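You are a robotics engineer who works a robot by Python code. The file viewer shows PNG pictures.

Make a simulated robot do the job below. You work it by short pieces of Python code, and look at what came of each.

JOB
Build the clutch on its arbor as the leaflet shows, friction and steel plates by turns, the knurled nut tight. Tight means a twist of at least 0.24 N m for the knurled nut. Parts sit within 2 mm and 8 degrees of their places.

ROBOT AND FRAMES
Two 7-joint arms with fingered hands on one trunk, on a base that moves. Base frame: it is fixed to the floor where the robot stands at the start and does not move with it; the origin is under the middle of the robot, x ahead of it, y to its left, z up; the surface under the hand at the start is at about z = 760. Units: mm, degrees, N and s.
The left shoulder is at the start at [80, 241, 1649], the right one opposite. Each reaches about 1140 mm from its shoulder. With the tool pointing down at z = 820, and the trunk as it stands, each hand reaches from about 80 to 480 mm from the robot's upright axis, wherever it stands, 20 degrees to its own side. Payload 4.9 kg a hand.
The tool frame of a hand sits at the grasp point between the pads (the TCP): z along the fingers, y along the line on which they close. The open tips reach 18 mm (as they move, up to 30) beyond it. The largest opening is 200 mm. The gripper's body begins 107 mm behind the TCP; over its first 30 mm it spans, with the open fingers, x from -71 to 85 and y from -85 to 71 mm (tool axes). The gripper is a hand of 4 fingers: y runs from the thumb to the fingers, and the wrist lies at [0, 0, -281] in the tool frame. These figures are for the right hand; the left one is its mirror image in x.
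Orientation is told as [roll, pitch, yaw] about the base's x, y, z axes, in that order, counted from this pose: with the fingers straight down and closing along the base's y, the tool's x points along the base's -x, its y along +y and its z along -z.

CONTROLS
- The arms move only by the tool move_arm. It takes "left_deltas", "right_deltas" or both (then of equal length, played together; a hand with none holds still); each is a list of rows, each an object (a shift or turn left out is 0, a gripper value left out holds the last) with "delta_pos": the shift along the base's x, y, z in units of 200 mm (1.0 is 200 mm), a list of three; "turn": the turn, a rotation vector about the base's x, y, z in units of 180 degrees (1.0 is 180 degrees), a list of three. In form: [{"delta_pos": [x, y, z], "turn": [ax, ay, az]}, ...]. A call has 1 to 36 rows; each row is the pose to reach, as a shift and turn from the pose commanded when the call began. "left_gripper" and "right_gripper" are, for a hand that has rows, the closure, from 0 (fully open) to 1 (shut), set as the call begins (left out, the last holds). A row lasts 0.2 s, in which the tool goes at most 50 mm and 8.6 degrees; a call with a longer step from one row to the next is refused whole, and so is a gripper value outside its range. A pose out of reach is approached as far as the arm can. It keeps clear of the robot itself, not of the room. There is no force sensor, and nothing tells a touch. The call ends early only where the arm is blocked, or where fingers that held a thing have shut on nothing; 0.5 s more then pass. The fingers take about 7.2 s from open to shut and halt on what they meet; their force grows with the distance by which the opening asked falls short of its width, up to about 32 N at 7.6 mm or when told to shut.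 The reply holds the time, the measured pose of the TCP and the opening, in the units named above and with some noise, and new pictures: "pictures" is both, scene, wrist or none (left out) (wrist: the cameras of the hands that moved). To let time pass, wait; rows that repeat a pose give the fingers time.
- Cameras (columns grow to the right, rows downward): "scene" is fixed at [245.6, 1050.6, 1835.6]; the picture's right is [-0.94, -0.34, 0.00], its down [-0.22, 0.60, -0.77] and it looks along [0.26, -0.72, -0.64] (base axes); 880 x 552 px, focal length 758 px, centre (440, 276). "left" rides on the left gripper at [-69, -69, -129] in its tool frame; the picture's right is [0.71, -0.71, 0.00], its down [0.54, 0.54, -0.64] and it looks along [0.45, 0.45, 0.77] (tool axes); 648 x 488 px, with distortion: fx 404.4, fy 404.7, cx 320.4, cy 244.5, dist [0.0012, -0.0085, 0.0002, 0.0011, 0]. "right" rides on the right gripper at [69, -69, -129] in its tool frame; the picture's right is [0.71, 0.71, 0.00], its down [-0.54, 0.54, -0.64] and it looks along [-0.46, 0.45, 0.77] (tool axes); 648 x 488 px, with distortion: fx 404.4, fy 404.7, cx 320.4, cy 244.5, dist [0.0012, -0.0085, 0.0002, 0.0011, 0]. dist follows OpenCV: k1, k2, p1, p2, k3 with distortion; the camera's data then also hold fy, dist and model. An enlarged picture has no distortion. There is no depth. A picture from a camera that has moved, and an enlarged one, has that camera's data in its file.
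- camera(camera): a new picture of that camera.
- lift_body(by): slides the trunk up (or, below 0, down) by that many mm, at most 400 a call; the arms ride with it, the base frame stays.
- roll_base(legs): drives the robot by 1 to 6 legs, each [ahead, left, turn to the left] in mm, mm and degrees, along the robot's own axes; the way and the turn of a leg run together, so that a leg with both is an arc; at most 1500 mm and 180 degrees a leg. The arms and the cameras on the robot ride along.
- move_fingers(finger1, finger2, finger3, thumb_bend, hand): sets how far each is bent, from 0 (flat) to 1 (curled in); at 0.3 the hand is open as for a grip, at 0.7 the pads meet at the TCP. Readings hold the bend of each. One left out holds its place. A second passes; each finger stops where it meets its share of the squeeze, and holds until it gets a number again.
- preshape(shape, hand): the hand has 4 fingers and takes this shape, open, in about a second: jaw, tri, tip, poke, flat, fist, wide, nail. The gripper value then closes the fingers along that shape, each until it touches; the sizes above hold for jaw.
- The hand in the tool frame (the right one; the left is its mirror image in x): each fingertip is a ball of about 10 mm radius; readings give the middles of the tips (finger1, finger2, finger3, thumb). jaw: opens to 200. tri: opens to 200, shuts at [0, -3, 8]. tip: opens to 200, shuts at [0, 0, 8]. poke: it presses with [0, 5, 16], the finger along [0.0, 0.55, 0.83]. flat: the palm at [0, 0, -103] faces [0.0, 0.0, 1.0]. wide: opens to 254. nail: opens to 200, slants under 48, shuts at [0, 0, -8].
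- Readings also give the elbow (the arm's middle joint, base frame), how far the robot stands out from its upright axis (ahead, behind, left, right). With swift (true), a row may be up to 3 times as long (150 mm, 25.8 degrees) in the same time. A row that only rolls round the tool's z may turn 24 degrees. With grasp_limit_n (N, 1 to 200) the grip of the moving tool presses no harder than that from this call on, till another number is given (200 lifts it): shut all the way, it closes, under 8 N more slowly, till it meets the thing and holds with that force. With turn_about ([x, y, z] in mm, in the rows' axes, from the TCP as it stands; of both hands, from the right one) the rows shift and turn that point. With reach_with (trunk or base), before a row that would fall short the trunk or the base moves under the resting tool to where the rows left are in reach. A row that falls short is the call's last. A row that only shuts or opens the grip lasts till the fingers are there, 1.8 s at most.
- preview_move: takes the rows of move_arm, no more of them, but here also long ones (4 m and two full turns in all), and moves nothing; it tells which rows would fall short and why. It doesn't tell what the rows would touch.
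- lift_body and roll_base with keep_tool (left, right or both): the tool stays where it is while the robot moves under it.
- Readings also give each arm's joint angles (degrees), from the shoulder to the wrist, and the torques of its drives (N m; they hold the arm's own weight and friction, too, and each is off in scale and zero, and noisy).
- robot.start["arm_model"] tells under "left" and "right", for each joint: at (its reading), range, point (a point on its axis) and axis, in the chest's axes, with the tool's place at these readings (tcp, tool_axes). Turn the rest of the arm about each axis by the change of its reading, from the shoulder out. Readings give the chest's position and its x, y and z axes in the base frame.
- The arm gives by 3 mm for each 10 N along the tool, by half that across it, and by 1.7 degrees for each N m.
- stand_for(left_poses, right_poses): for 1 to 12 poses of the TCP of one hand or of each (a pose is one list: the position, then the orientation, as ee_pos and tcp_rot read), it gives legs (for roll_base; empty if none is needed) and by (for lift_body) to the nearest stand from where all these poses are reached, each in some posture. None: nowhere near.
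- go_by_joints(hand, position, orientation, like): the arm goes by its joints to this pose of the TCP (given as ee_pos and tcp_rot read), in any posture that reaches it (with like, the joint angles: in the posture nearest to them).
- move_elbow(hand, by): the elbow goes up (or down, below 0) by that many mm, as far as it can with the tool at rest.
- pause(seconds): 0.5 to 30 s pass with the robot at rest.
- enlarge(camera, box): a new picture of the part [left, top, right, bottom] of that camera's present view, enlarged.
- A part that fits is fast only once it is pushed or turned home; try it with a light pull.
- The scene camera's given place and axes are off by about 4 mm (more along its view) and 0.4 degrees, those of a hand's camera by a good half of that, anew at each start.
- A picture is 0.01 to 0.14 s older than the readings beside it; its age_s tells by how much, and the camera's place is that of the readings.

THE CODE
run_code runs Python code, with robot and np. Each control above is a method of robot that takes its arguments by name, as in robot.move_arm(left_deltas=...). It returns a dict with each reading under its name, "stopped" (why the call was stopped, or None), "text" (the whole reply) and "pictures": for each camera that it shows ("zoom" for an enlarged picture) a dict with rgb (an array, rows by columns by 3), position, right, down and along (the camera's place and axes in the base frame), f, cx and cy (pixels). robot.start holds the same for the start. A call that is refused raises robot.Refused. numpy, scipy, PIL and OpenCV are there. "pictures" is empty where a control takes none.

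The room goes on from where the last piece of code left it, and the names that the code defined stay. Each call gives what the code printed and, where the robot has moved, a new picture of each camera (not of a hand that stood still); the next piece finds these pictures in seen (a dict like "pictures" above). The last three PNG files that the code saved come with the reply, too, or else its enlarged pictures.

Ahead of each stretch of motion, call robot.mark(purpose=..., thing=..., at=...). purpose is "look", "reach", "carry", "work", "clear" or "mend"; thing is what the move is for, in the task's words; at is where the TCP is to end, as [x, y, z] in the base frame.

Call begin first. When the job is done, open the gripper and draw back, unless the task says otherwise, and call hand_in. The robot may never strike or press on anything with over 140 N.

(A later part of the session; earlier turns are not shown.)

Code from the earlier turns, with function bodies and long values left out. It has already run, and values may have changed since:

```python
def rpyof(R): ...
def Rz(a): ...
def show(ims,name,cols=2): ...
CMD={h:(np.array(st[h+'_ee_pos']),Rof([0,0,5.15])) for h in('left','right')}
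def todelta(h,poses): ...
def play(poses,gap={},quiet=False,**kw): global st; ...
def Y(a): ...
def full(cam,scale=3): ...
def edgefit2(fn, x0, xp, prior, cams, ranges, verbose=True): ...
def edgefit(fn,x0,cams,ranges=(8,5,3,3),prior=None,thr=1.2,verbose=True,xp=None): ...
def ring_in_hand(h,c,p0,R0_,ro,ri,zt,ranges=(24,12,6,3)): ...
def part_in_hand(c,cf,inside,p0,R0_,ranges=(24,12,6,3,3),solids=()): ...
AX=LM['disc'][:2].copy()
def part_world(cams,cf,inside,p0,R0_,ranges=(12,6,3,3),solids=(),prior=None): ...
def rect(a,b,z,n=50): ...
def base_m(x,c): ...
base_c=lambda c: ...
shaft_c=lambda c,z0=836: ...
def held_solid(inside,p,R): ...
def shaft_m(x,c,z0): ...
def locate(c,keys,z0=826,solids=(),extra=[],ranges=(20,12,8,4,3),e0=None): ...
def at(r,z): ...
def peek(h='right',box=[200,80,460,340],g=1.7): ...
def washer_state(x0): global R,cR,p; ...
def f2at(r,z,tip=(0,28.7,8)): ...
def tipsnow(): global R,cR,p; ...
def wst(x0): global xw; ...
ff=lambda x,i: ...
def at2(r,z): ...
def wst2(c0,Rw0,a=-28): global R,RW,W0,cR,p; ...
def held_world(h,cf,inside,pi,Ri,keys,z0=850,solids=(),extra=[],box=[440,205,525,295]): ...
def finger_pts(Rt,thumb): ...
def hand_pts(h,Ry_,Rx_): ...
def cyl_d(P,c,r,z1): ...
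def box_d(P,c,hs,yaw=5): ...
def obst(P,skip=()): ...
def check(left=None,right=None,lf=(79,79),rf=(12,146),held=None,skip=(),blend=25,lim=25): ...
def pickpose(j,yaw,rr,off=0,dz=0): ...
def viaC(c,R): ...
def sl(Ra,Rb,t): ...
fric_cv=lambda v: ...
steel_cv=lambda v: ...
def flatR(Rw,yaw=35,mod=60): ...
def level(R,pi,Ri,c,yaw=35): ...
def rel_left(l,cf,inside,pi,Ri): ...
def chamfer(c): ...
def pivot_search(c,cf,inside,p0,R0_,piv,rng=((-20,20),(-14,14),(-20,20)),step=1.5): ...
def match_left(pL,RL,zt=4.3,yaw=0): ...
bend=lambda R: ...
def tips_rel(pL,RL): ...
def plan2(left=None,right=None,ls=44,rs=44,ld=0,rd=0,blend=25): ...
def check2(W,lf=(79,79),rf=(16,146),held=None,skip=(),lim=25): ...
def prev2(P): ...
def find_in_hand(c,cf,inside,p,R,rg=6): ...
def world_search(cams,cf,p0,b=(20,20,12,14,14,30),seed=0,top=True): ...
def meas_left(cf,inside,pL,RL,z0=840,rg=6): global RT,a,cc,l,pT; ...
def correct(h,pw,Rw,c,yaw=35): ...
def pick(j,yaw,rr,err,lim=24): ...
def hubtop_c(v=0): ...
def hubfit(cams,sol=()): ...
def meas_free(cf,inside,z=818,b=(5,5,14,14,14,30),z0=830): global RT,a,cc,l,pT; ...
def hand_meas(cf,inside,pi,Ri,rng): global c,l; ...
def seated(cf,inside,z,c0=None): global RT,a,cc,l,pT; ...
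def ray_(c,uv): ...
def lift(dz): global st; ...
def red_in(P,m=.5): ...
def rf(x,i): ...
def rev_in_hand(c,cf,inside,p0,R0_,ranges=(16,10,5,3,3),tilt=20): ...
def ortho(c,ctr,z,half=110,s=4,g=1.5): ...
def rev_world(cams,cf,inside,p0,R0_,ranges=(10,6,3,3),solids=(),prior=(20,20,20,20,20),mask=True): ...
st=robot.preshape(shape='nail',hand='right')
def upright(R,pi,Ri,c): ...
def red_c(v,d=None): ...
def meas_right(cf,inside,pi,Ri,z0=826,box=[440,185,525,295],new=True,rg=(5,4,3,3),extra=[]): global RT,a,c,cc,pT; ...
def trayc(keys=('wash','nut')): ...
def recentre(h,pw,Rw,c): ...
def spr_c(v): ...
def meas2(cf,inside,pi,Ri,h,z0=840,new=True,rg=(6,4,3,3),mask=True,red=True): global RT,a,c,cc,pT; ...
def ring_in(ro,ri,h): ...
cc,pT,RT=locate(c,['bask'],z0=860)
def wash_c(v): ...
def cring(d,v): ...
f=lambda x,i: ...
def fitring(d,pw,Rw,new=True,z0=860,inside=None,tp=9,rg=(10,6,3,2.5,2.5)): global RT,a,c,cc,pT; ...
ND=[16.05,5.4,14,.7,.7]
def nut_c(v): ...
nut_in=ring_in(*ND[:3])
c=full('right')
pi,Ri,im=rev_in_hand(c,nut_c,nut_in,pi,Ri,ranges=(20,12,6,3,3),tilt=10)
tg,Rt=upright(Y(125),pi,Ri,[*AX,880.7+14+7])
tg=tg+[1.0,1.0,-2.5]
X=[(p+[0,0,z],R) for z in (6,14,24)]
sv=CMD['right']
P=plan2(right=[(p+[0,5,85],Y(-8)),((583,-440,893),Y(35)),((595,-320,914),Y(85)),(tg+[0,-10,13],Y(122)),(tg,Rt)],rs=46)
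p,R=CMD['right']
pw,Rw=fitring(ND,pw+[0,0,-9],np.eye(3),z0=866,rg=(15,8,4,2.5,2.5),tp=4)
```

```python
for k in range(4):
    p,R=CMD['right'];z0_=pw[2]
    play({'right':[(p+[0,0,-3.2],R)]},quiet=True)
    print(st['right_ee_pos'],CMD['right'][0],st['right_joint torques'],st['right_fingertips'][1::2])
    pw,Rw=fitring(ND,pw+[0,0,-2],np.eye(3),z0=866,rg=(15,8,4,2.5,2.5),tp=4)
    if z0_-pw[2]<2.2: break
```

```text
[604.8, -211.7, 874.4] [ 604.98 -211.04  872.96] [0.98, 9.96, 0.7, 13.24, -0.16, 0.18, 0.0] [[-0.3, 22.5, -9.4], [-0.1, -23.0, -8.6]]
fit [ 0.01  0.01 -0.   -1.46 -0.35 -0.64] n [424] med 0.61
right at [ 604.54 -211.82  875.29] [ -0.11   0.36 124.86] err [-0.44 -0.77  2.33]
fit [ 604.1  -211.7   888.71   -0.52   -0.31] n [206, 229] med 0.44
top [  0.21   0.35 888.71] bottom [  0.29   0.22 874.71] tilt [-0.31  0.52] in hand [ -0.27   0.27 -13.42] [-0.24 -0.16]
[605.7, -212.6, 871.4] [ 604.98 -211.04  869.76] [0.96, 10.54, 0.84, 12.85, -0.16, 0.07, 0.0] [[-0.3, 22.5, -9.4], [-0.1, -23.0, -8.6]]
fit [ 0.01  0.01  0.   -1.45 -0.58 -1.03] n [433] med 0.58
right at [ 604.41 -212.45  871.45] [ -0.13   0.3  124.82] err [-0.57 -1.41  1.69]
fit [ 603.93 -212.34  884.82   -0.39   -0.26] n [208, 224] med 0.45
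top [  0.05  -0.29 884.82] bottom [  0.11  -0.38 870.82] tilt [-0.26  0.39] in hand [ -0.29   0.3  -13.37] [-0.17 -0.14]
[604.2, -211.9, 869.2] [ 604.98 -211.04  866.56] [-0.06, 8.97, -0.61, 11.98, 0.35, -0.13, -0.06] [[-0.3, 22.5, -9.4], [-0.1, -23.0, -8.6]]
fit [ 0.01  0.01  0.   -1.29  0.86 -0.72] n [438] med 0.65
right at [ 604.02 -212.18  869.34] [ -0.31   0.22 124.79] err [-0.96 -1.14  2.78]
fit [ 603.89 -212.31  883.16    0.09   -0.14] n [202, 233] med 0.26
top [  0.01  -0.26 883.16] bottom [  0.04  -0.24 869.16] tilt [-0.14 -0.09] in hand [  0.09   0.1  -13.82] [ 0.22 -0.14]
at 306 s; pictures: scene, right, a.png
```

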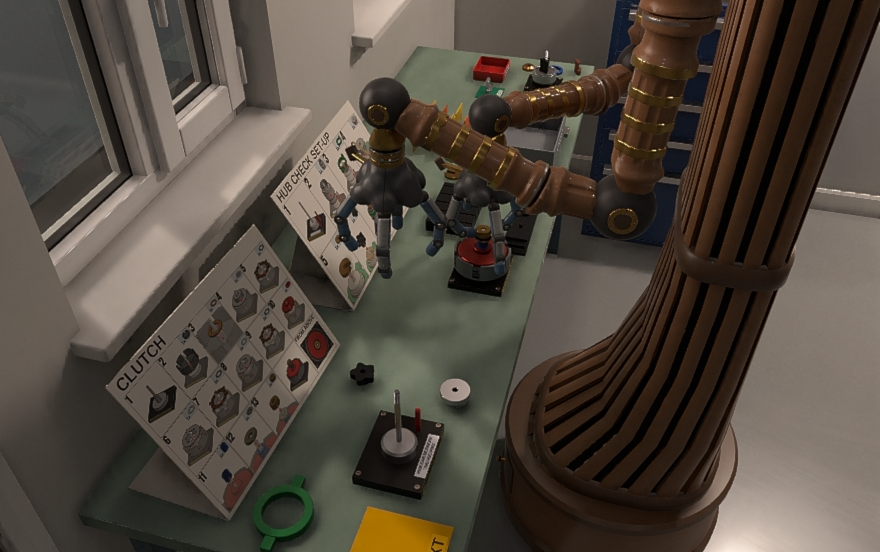

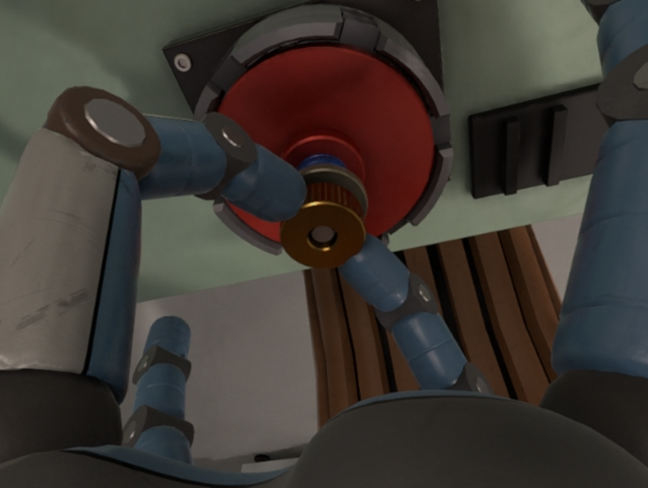

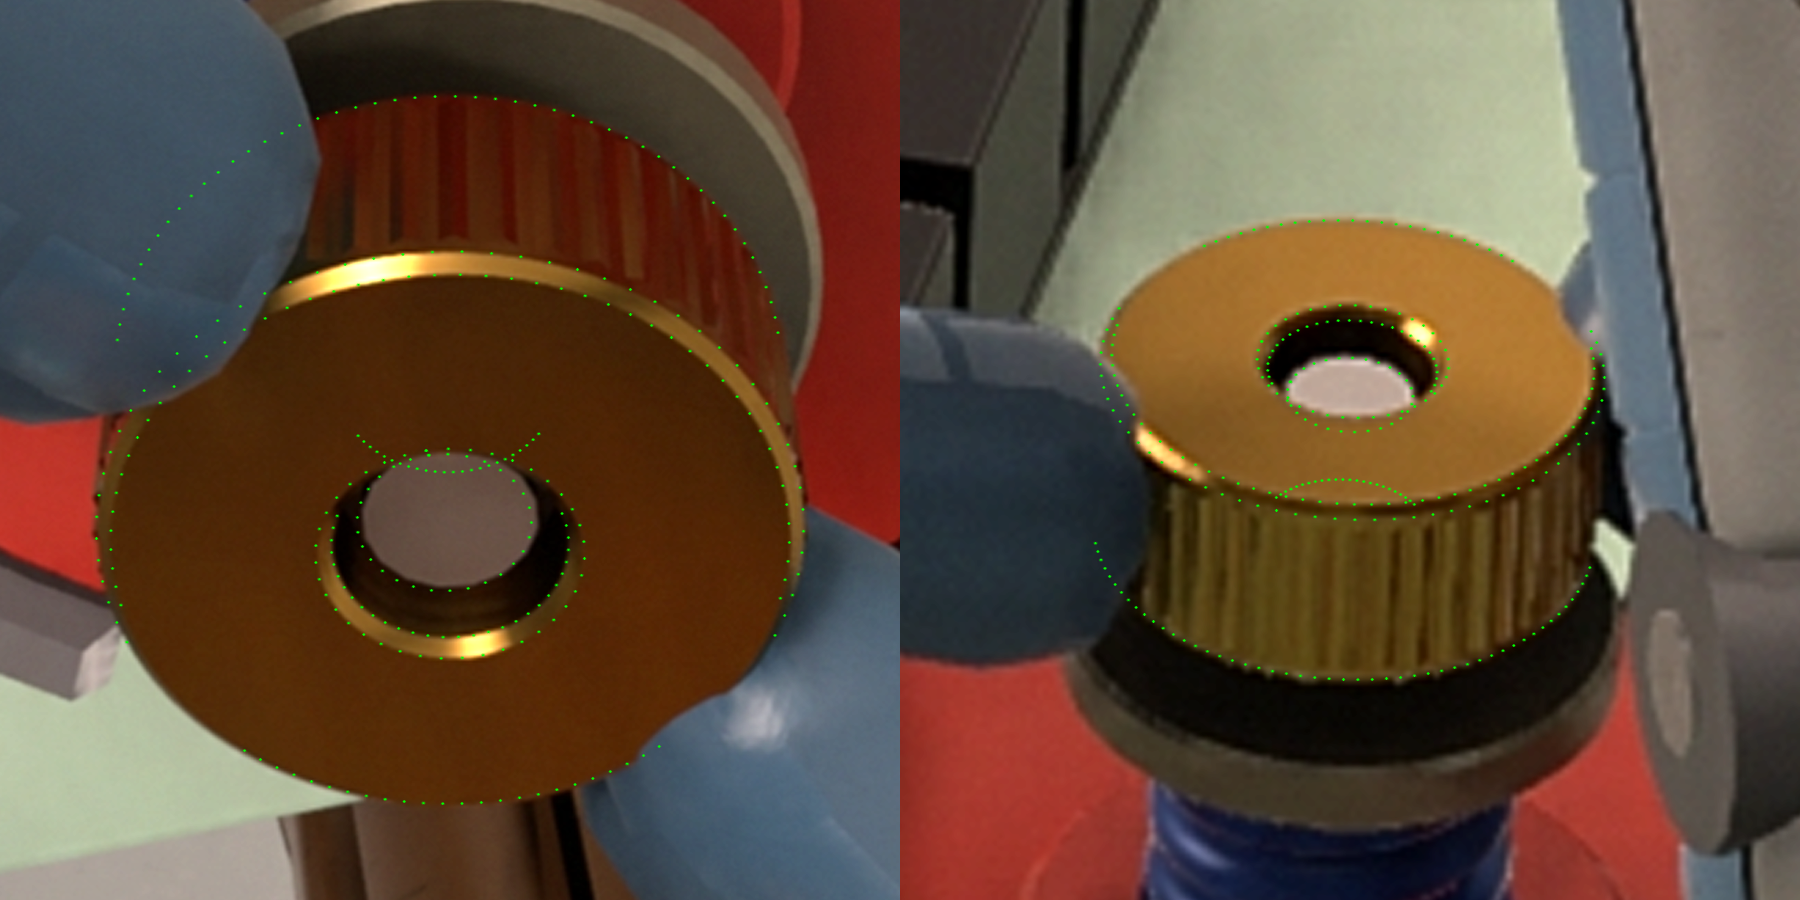

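```python
def roll_rows(deg,dz=0,step=20,dxy=(0,0)):
    # deg>0: clockwise seen from above
    p,R=CMD['right'];n=max(1,int(np.ceil(abs(deg)/step)))
    return [(p+np.array([*dxy,dz])*k/n,R@Rz(deg*k/n)) for k in range(1,n+1)]
robot.mark(purpose='work',thing='knurled nut',at=[AX[0],AX[1],865])
rows=roll_rows(180,-0.6,18);print(rpyof(rows[0][1]),rpyof(rows[-1][1]))
try:
    play({'right':rows})
except robot.Refused as e:
    print('refused',e)
else:
    pw,Rw=fitring(ND,pw+[0,0,-1],np.eye(3),z0=866,rg=(15,8,4,2.5,2.5),tp=4)
```

```text
[ -0.41  -0.21 107.  ] [  0.45   0.07 -55.  ]
t 308.1 stopped None chest [236.6, -301.0, 1590.5]
right pos [604.1, -212.1, 869.3] cmd [ 604.98 -211.04  865.96] rot [0.7, 0.2, -55.4] gap 27.9 
   tips [[115.9, 0.6, 6.1], [0.6, 23.6, -7.5], [-116.0, 0.4, 5.9], [-0.1, -23.0, -8.6]] bend [0.26, 0.71, 0.26, 0.59] 
   q [-72.1, -5.7, 24.4, 102.1, 2.2, -96.2, 18.5] tq [1.22, 11.38, 1.12, 12.04, -0.35, 0.06, 0.03] elbow [349.6, -546.0, 1146.4]
["right joints allow a turn about the tool's z of: [150.0, -190.0]"]
fit [-0.   -0.01  0.   -0.39 -1.24 -0.26] n [476] med 0.63
right at [ 604.05 -212.42  868.98] [  0.65   0.13 -55.37] err [-0.93 -1.38  3.02]
fit [ 604.03 -212.4   882.39    0.35   -0.1 ] n [208, 225] med 0.47
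top [  0.15  -0.35 882.39] bottom [  0.17  -0.26 868.39] tilt [-0.1  -0.35] in hand [  0.06   0.15 -13.41] [-0.11  0.37]
at 308 s; pictures: scene, right, a.png
```

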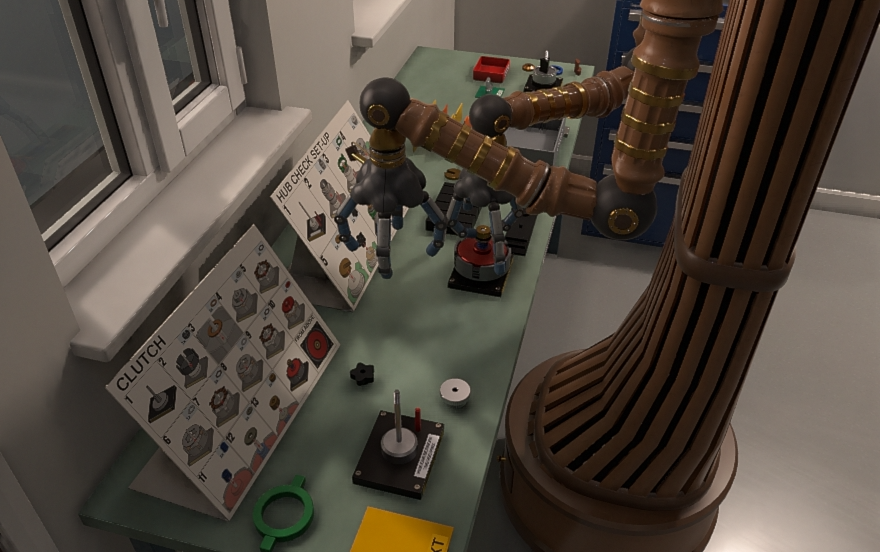

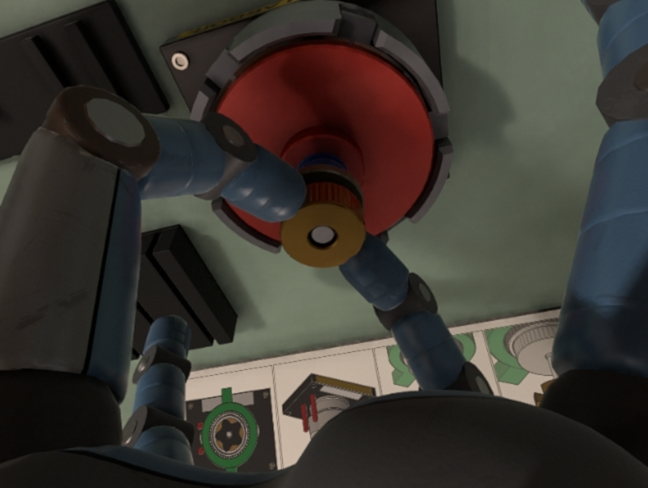

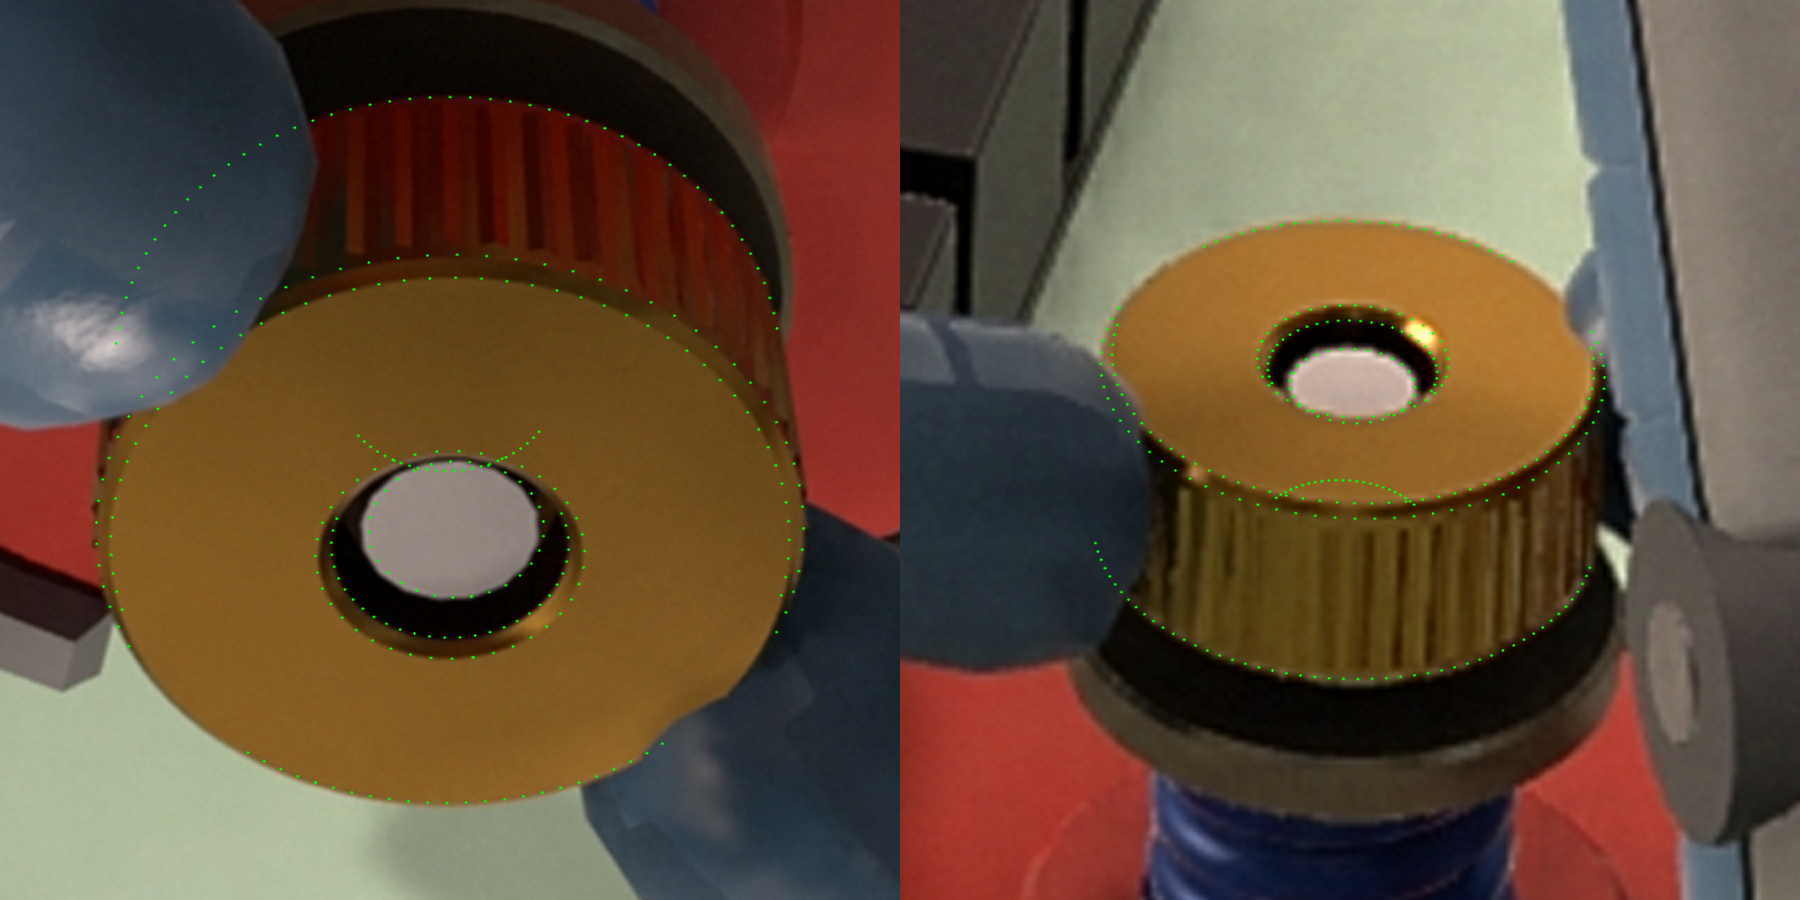

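```python
def rep(): print('t',st['time_s'],'pos',st['right_ee_pos'],'cmd',CMD['right'][0],'yaw',st['right_tcp_rot'],round(rpyof(CMD['right'][1])[2],1),'gap',st['right_finger_gap'],'q7',st['right_joint angles'][6],'tq',st['right_joint torques'],st['right_fingertips'][1::2])
def nutfit(dz):
    global pw,Rw
    pw,Rw=fitring(ND,np.array([*AX,pw[2]+dz]),np.eye(3),z0=866,rg=(12,8,4,2.5,2.5),tp=1)
play({'right':roll_rows(140,-0.4,20)},quiet=True);rep()
play({'right':[CMD['right']]},{'right':41},quiet=True);rep()
nutfit(-.6)
rows=roll_rows(-320,1.2,23)
print(robot.preview_move(right_deltas=todelta('right',rows))['text'])
```

```text
t 309.9 pos [603.6, -210.7, 867.5] cmd [ 604.98 -211.04  865.56] yaw [0.1, 0.3, 164.8] 165.0 gap 27.9 q7 157.4 tq [0.26, 13.15, -0.51, 12.2, 0.19, 0.26, 0.0] [[0.6, 23.6, -7.5], [-0.1, -23.0, -8.6]]
t 311.4 pos [604.1, -211.7, 866.7] cmd [ 604.98 -211.04  865.56] yaw [-0.1, 0.3, 165.0] 165.0 gap 41.2 q7 157.1 tq [0.55, 13.25, 0.1, 12.47, -0.19, 0.21, -0.03] [[-0.4, 28.6, -8.4], [-0.6, -29.8, -8.0]]
fit [ 0.    0.01 -0.01 -0.59  0.36  0.05] n [475] med 0.72
right at [ 604.16 -211.97  867.49] [ -0.17   0.3  165.09] err [-0.82 -0.92  1.92]
fit [ 604.   -212.32  881.86    0.2    -0.01] n [247, 214] med 0.45
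top [  0.11  -0.26 881.86] bottom [  0.11  -0.21 867.86] tilt [-0.01 -0.2 ] in hand [  0.     0.33 -14.38] [0.34 0.03]
right hand would fall short: row 8, 9, 10, 11, 12, 13, 14 (row 8: the arm would meet the robot's body; short by 1.0 mm and 145.0 degrees; another posture of the arm reaches the last pose; with reach_with the robot looks for a place from which the rows are in reach)
right fingertips at the last pose, as now bent (base frame): [[687.0, -330.0, 880.0], [580.0, -230.0, 876.0], [521.0, -94.0, 880.0], [629.0, -195.0, 876.0]]
at 311 s; pictures: scene, right, a.png
```

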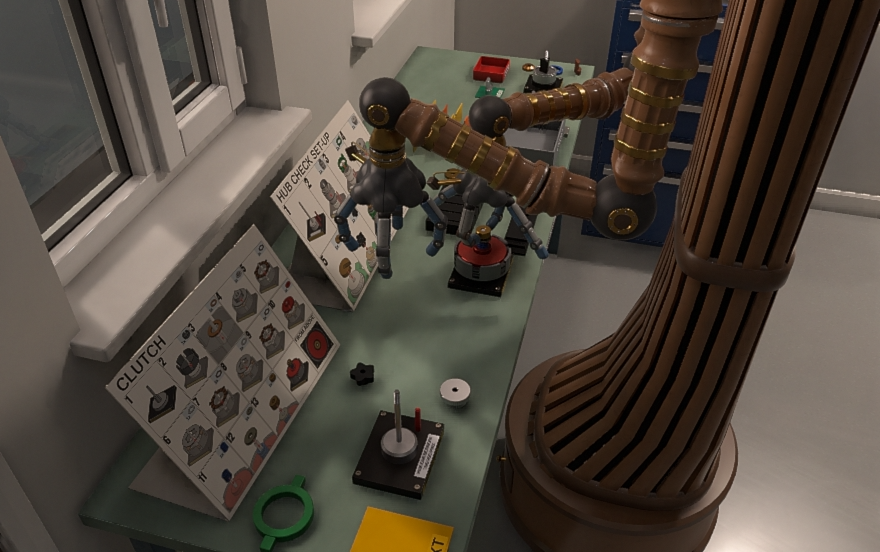

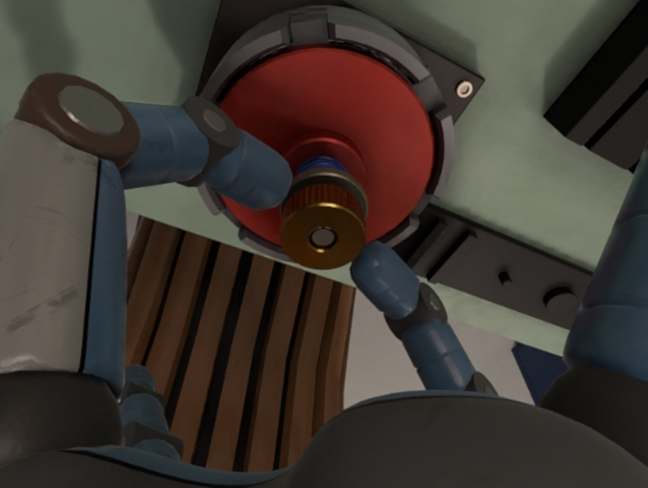

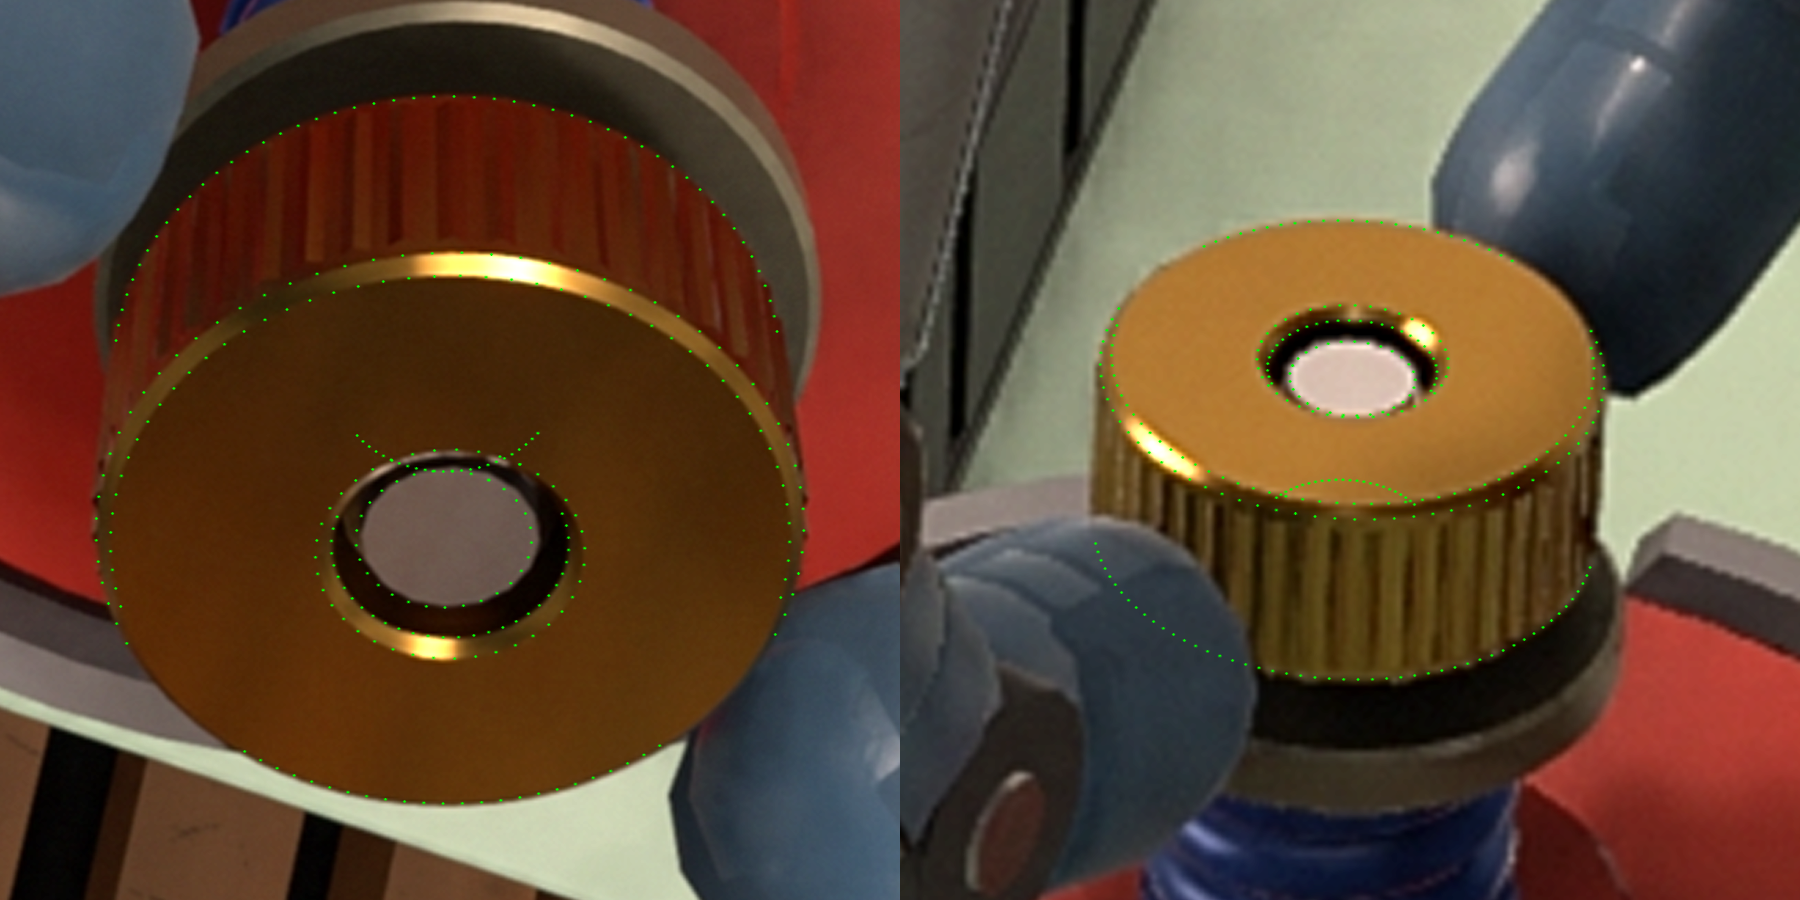

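```python
def roll(deg,dz=0,step=23,dxy=(0,0),gap=None,pre=0,preview=False,**kw):
    global st
    p,R=CMD['right'];n=max(1,int(np.ceil(abs(deg)/step)));fs=[0]*pre+[k/n for k in range(1,n+1)];d=np.array([*dxy,dz],float)
    rows=[{'delta_pos':[float(v) for v in d*f/200],'turn':[float(v) for v in R[:,2]*deg*f/180]} for f in fs]
    if preview: print(robot.preview_move(right_deltas=rows)['text']);return
    if gap is not None: kw['right_gripper']=float(1-gap/200)
    st=robot.move_arm(right_deltas=rows,**kw);CMD['right']=(p+d,R@Rz(deg));rep()
    if st['stopped']: print(st['text']);raise RuntimeError(st['stopped'])
roll(-320,1.2,preview=True)
```

```text
every row is in reach
right fingertips at the last pose, as now bent (base frame): [[687.0, -330.0, 880.0], [580.0, -230.0, 876.0], [521.0, -94.0, 880.0], [629.0, -195.0, 876.0]]
at 311 s; pictures: scene
```

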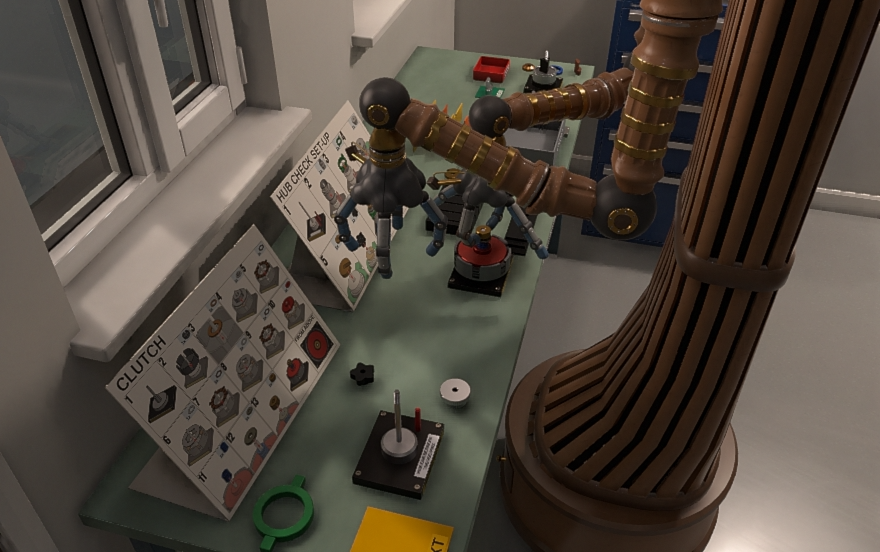

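```python
roll(-320,1.4)
nutfit(0)
q=RT.T@(pw-pT)
assert abs(q[0])<2 and abs(q[1])<2.5 and -15.5<q[2]<-11, q
roll(0,gap=0,grasp_limit_n=8)
roll(320,-1.33,step=20)
nutfit(-1.33)
```

```text
t 314.9 pos [604.8, -211.5, 870.1] cmd [ 604.98 -211.04  866.96] yaw [0.0, 0.2, 125.3] 125.0 gap 40.7 q7 -160.5 tq [0.86, 10.7, 0.22, 12.38, -0.12, 0.08, -0.08] [[-0.4, 28.6, -8.4], [-0.6, -29.8, -8.0]]
fit [0.01 0.   0.01 0.19 0.69 0.07] n [435] med 0.62
right at [ 604.7  -211.94  869.95] [  0.05   0.24 125.33] err [-0.28 -0.9   2.98]
fit [ 603.99 -212.31  881.83    0.18   -0.19] n [250, 239] med 0.25
top [  0.11  -0.26 881.83] bottom [  0.15  -0.22 867.83] tilt [-0.19 -0.18] in hand [ -0.06   0.8  -11.89] [0.28 0.31]
t 316.4 pos [604.9, -211.8, 869.6] cmd [ 604.98 -211.04  866.96] yaw [-0.1, 0.2, 124.8] 125.0 gap 27.7 q7 -160.0 tq [0.23, 11.06, 0.2, 13.08, -0.15, 0.19, -0.05] [[0.0, 23.4, -8.8], [-0.2, -22.7, -8.1]]
t 320.1 pos [606.0, -212.9, 867.9] cmd [ 604.98 -211.04  865.63] yaw [0.2, 0.5, 164.9] 165.0 gap 28.6 q7 158.0 tq [1.3, 11.97, -0.07, 12.57, -0.32, -0.57, -0.03] [[0.2, 22.8, -9.5], [-0.2, -22.7, -8.1]]
fit [ 0.    0.    0.01  0.02 -0.75 -0.22] n [487] med 0.77
right at [ 603.94 -211.87  867.93] [  0.03   0.41 164.8 ] err [-1.04 -0.82  2.3 ]
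fit [ 604.01 -212.24  880.55    0.15    0.03] n [211, 214] med 0.46
top [  0.13  -0.19 880.55] bottom [  0.12  -0.15 866.55] tilt [ 0.03 -0.15] in hand [  0.26   0.35 -12.62] [0.48 0.17]
at 320 s; pictures: scene, right, a.png
```

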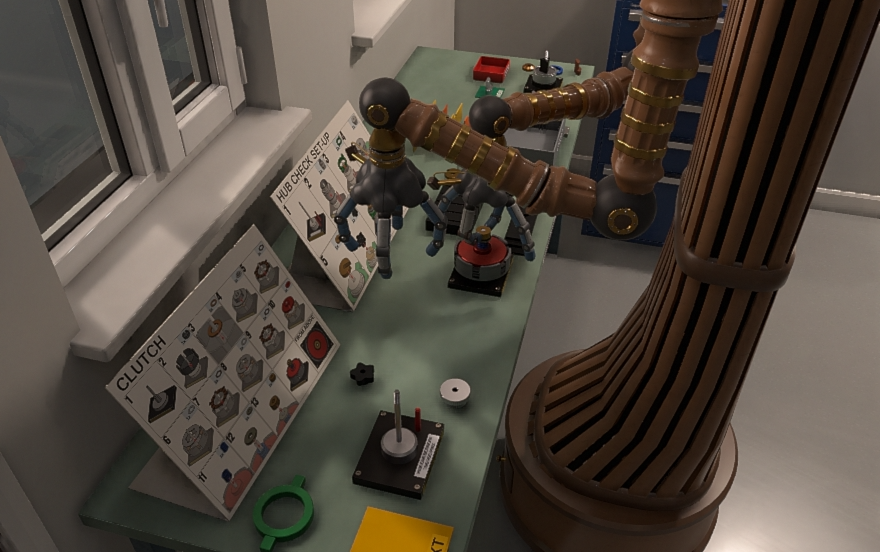

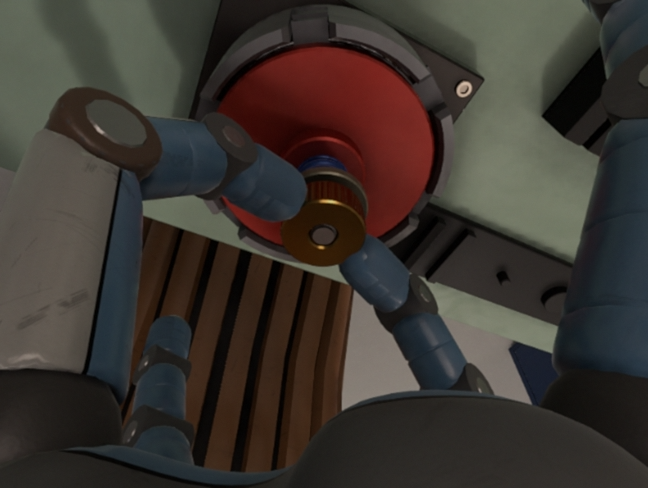

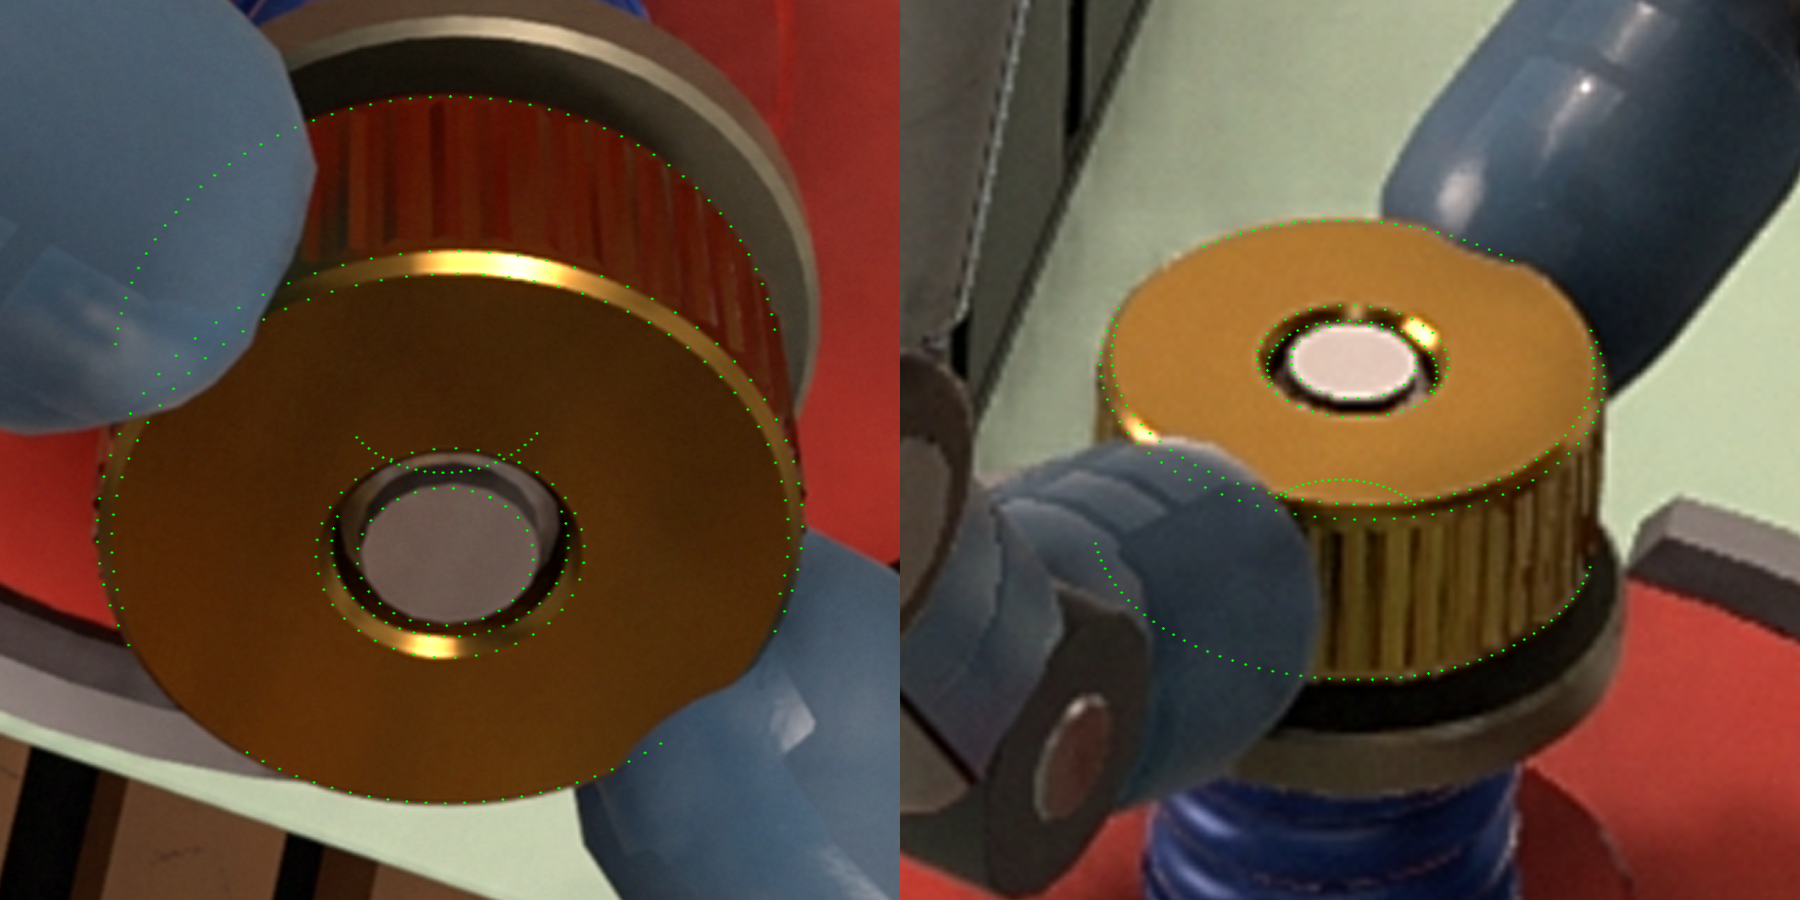

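```python
roll(0,gap=41)
roll(-320,0)
roll(0,gap=0,grasp_limit_n=8)
roll(320,-1.33,step=20)
nutfit(-1.33)
```

```text
t 321.6 pos [605.3, -213.3, 867.2] cmd [ 604.98 -211.04  865.63] yaw [0.1, 0.4, 165.2] 165.0 gap 39.4 q7 157.6 tq [0.36, 13.64, -0.03, 12.21, -0.12, 0.06, -0.06] [[1.4, 29.0, -7.8], [-0.1, -30.8, -7.7]]
t 325.2 pos [603.0, -211.0, 867.5] cmd [ 604.98 -211.04  865.63] yaw [-0.1, 0.1, 125.6] 125.0 gap 39.4 q7 -160.5 tq [0.67, 10.07, 0.26, 12.21, -0.15, 0.13, -0.02] [[1.4, 29.0, -7.8], [-0.1, -30.8, -7.7]]
t 326.5 pos [603.4, -211.5, 867.1] cmd [ 604.98 -211.04  865.63] yaw [-0.1, 0.2, 125.1] 125.0 gap 27.6 q7 -160.2 tq [0.18, 11.44, 0.29, 13.19, -0.12, 0.25, 0.07] [[-0.3, 23.1, -8.4], [-0.4, -23.4, -7.9]]
t 330.2 pos [604.2, -212.2, 865.2] cmd [ 604.98 -211.04  864.3 ] yaw [0.1, 0.1, 164.7] 165.0 gap 27.3 q7 158.0 tq [1.2, 12.6, 0.8, 12.94, -0.57, 0.0, -0.03] [[-0.3, 23.1, -8.4], [-0.4, -23.4, -7.9]]
fit [-0.    0.   -0.   -1.2  -0.61 -0.29] n [516] med 0.66
right at [ 604.16 -211.7   865.93] [ -0.14   0.27 164.62] err [-0.83 -0.66  1.63]
fit [ 603.93 -212.2   879.32    0.12   -0.07] n [205, 209] med 0.46
top [  0.04  -0.15 879.32] bottom [  0.06  -0.12 865.32] tilt [-0.07 -0.12] in hand [ -0.02   0.51 -13.39] [ 0.23 -0.  ]
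at 330 s; pictures: scene, a.png
```

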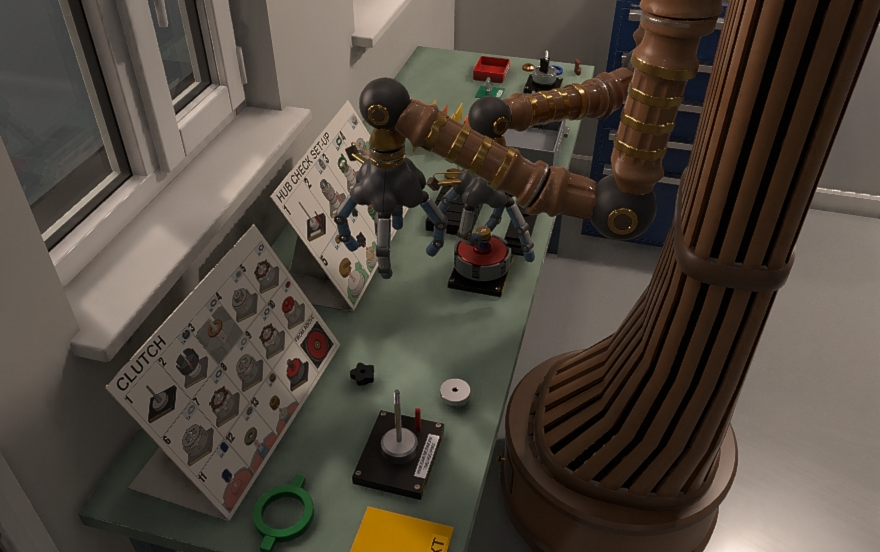

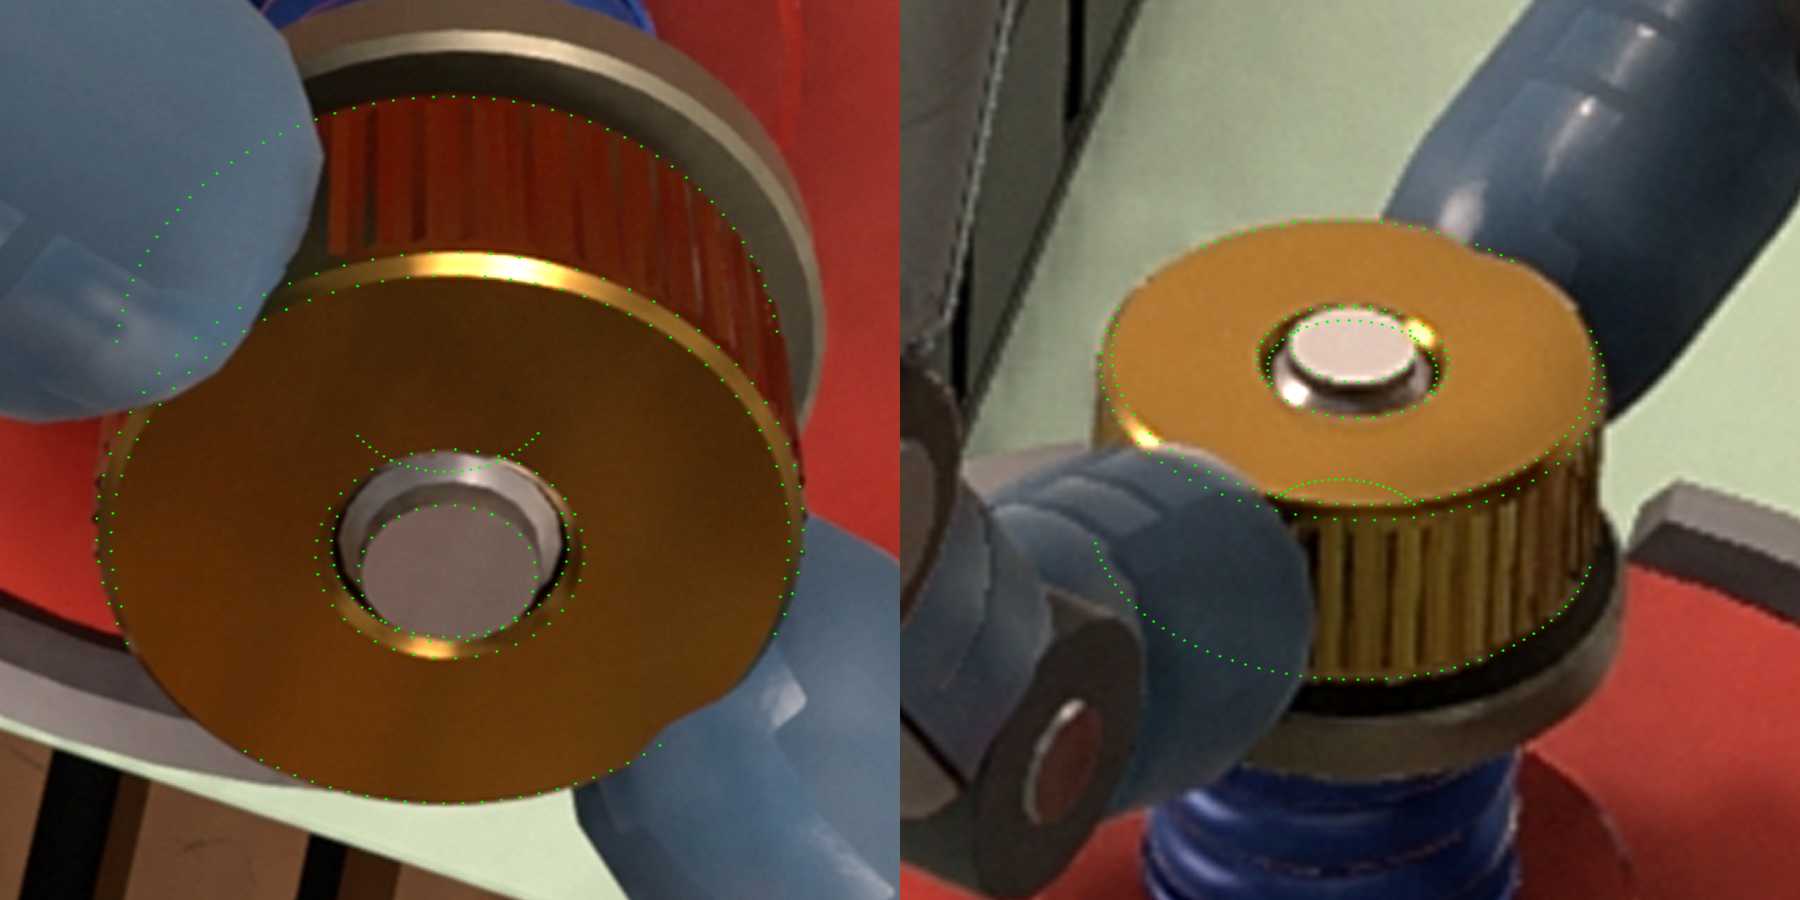

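```python
roll(0,gap=41)
roll(-320,0.9)
roll(0,gap=0,grasp_limit_n=8)
roll(320,-1.33,step=20)
nutfit(-1.33)
```

```text
t 331.7 pos [604.4, -212.7, 865.4] cmd [ 604.98 -211.04  864.3 ] yaw [0.1, 0.3, 164.9] 165.0 gap 39.8 q7 157.7 tq [0.69, 13.28, 0.17, 12.06, -0.05, 0.12, 0.01] [[-1.3, 30.1, -7.9], [0.3, -30.1, -8.2]]
t 335.4 pos [605.2, -211.8, 865.4] cmd [ 604.98 -211.04  865.2 ] yaw [-0.1, -0.1, 125.1] 125.0 gap 39.8 q7 -159.9 tq [0.9, 9.28, 0.14, 12.55, -0.04, 0.14, -0.02] [[-1.3, 30.1, -7.9], [0.3, -30.1, -8.2]]
t 336.7 pos [604.9, -211.5, 865.2] cmd [ 604.98 -211.04  865.2 ] yaw [-0.1, -0.1, 125.0] 125.0 gap 28.6 q7 -159.7 tq [0.37, 9.86, 1.1, 13.21, -0.25, 0.24, -0.02] [[0.5, 24.4, -7.3], [0.1, -23.4, -8.2]]
t 340.4 pos [605.3, -211.9, 865.1] cmd [ 604.98 -211.04  863.87] yaw [0.0, 0.3, 164.9] 165.0 gap 26.9 q7 157.2 tq [0.37, 14.03, 0.61, 12.57, -0.31, -0.19, 0.04] [[0.6, 23.2, -8.3], [0.1, -23.4, -8.2]]
fit [ 0.    0.   -0.01 -0.17 -0.26  0.12] n [539] med 0.79
right at [ 604.54 -212.23  865.04] [ -0.04   0.19 164.83] err [-0.44 -1.19  1.17]
fit [ 604.03 -212.21  877.95   -0.03    0.1 ] n [200, 196] med 0.46
top [  0.14  -0.16 877.95] bottom [  0.12  -0.17 863.95] tilt [0.1  0.03] in hand [ -0.46   0.11 -12.91] [ 0.28 -0.09]
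at 340 s; pictures: scene, a.png
```

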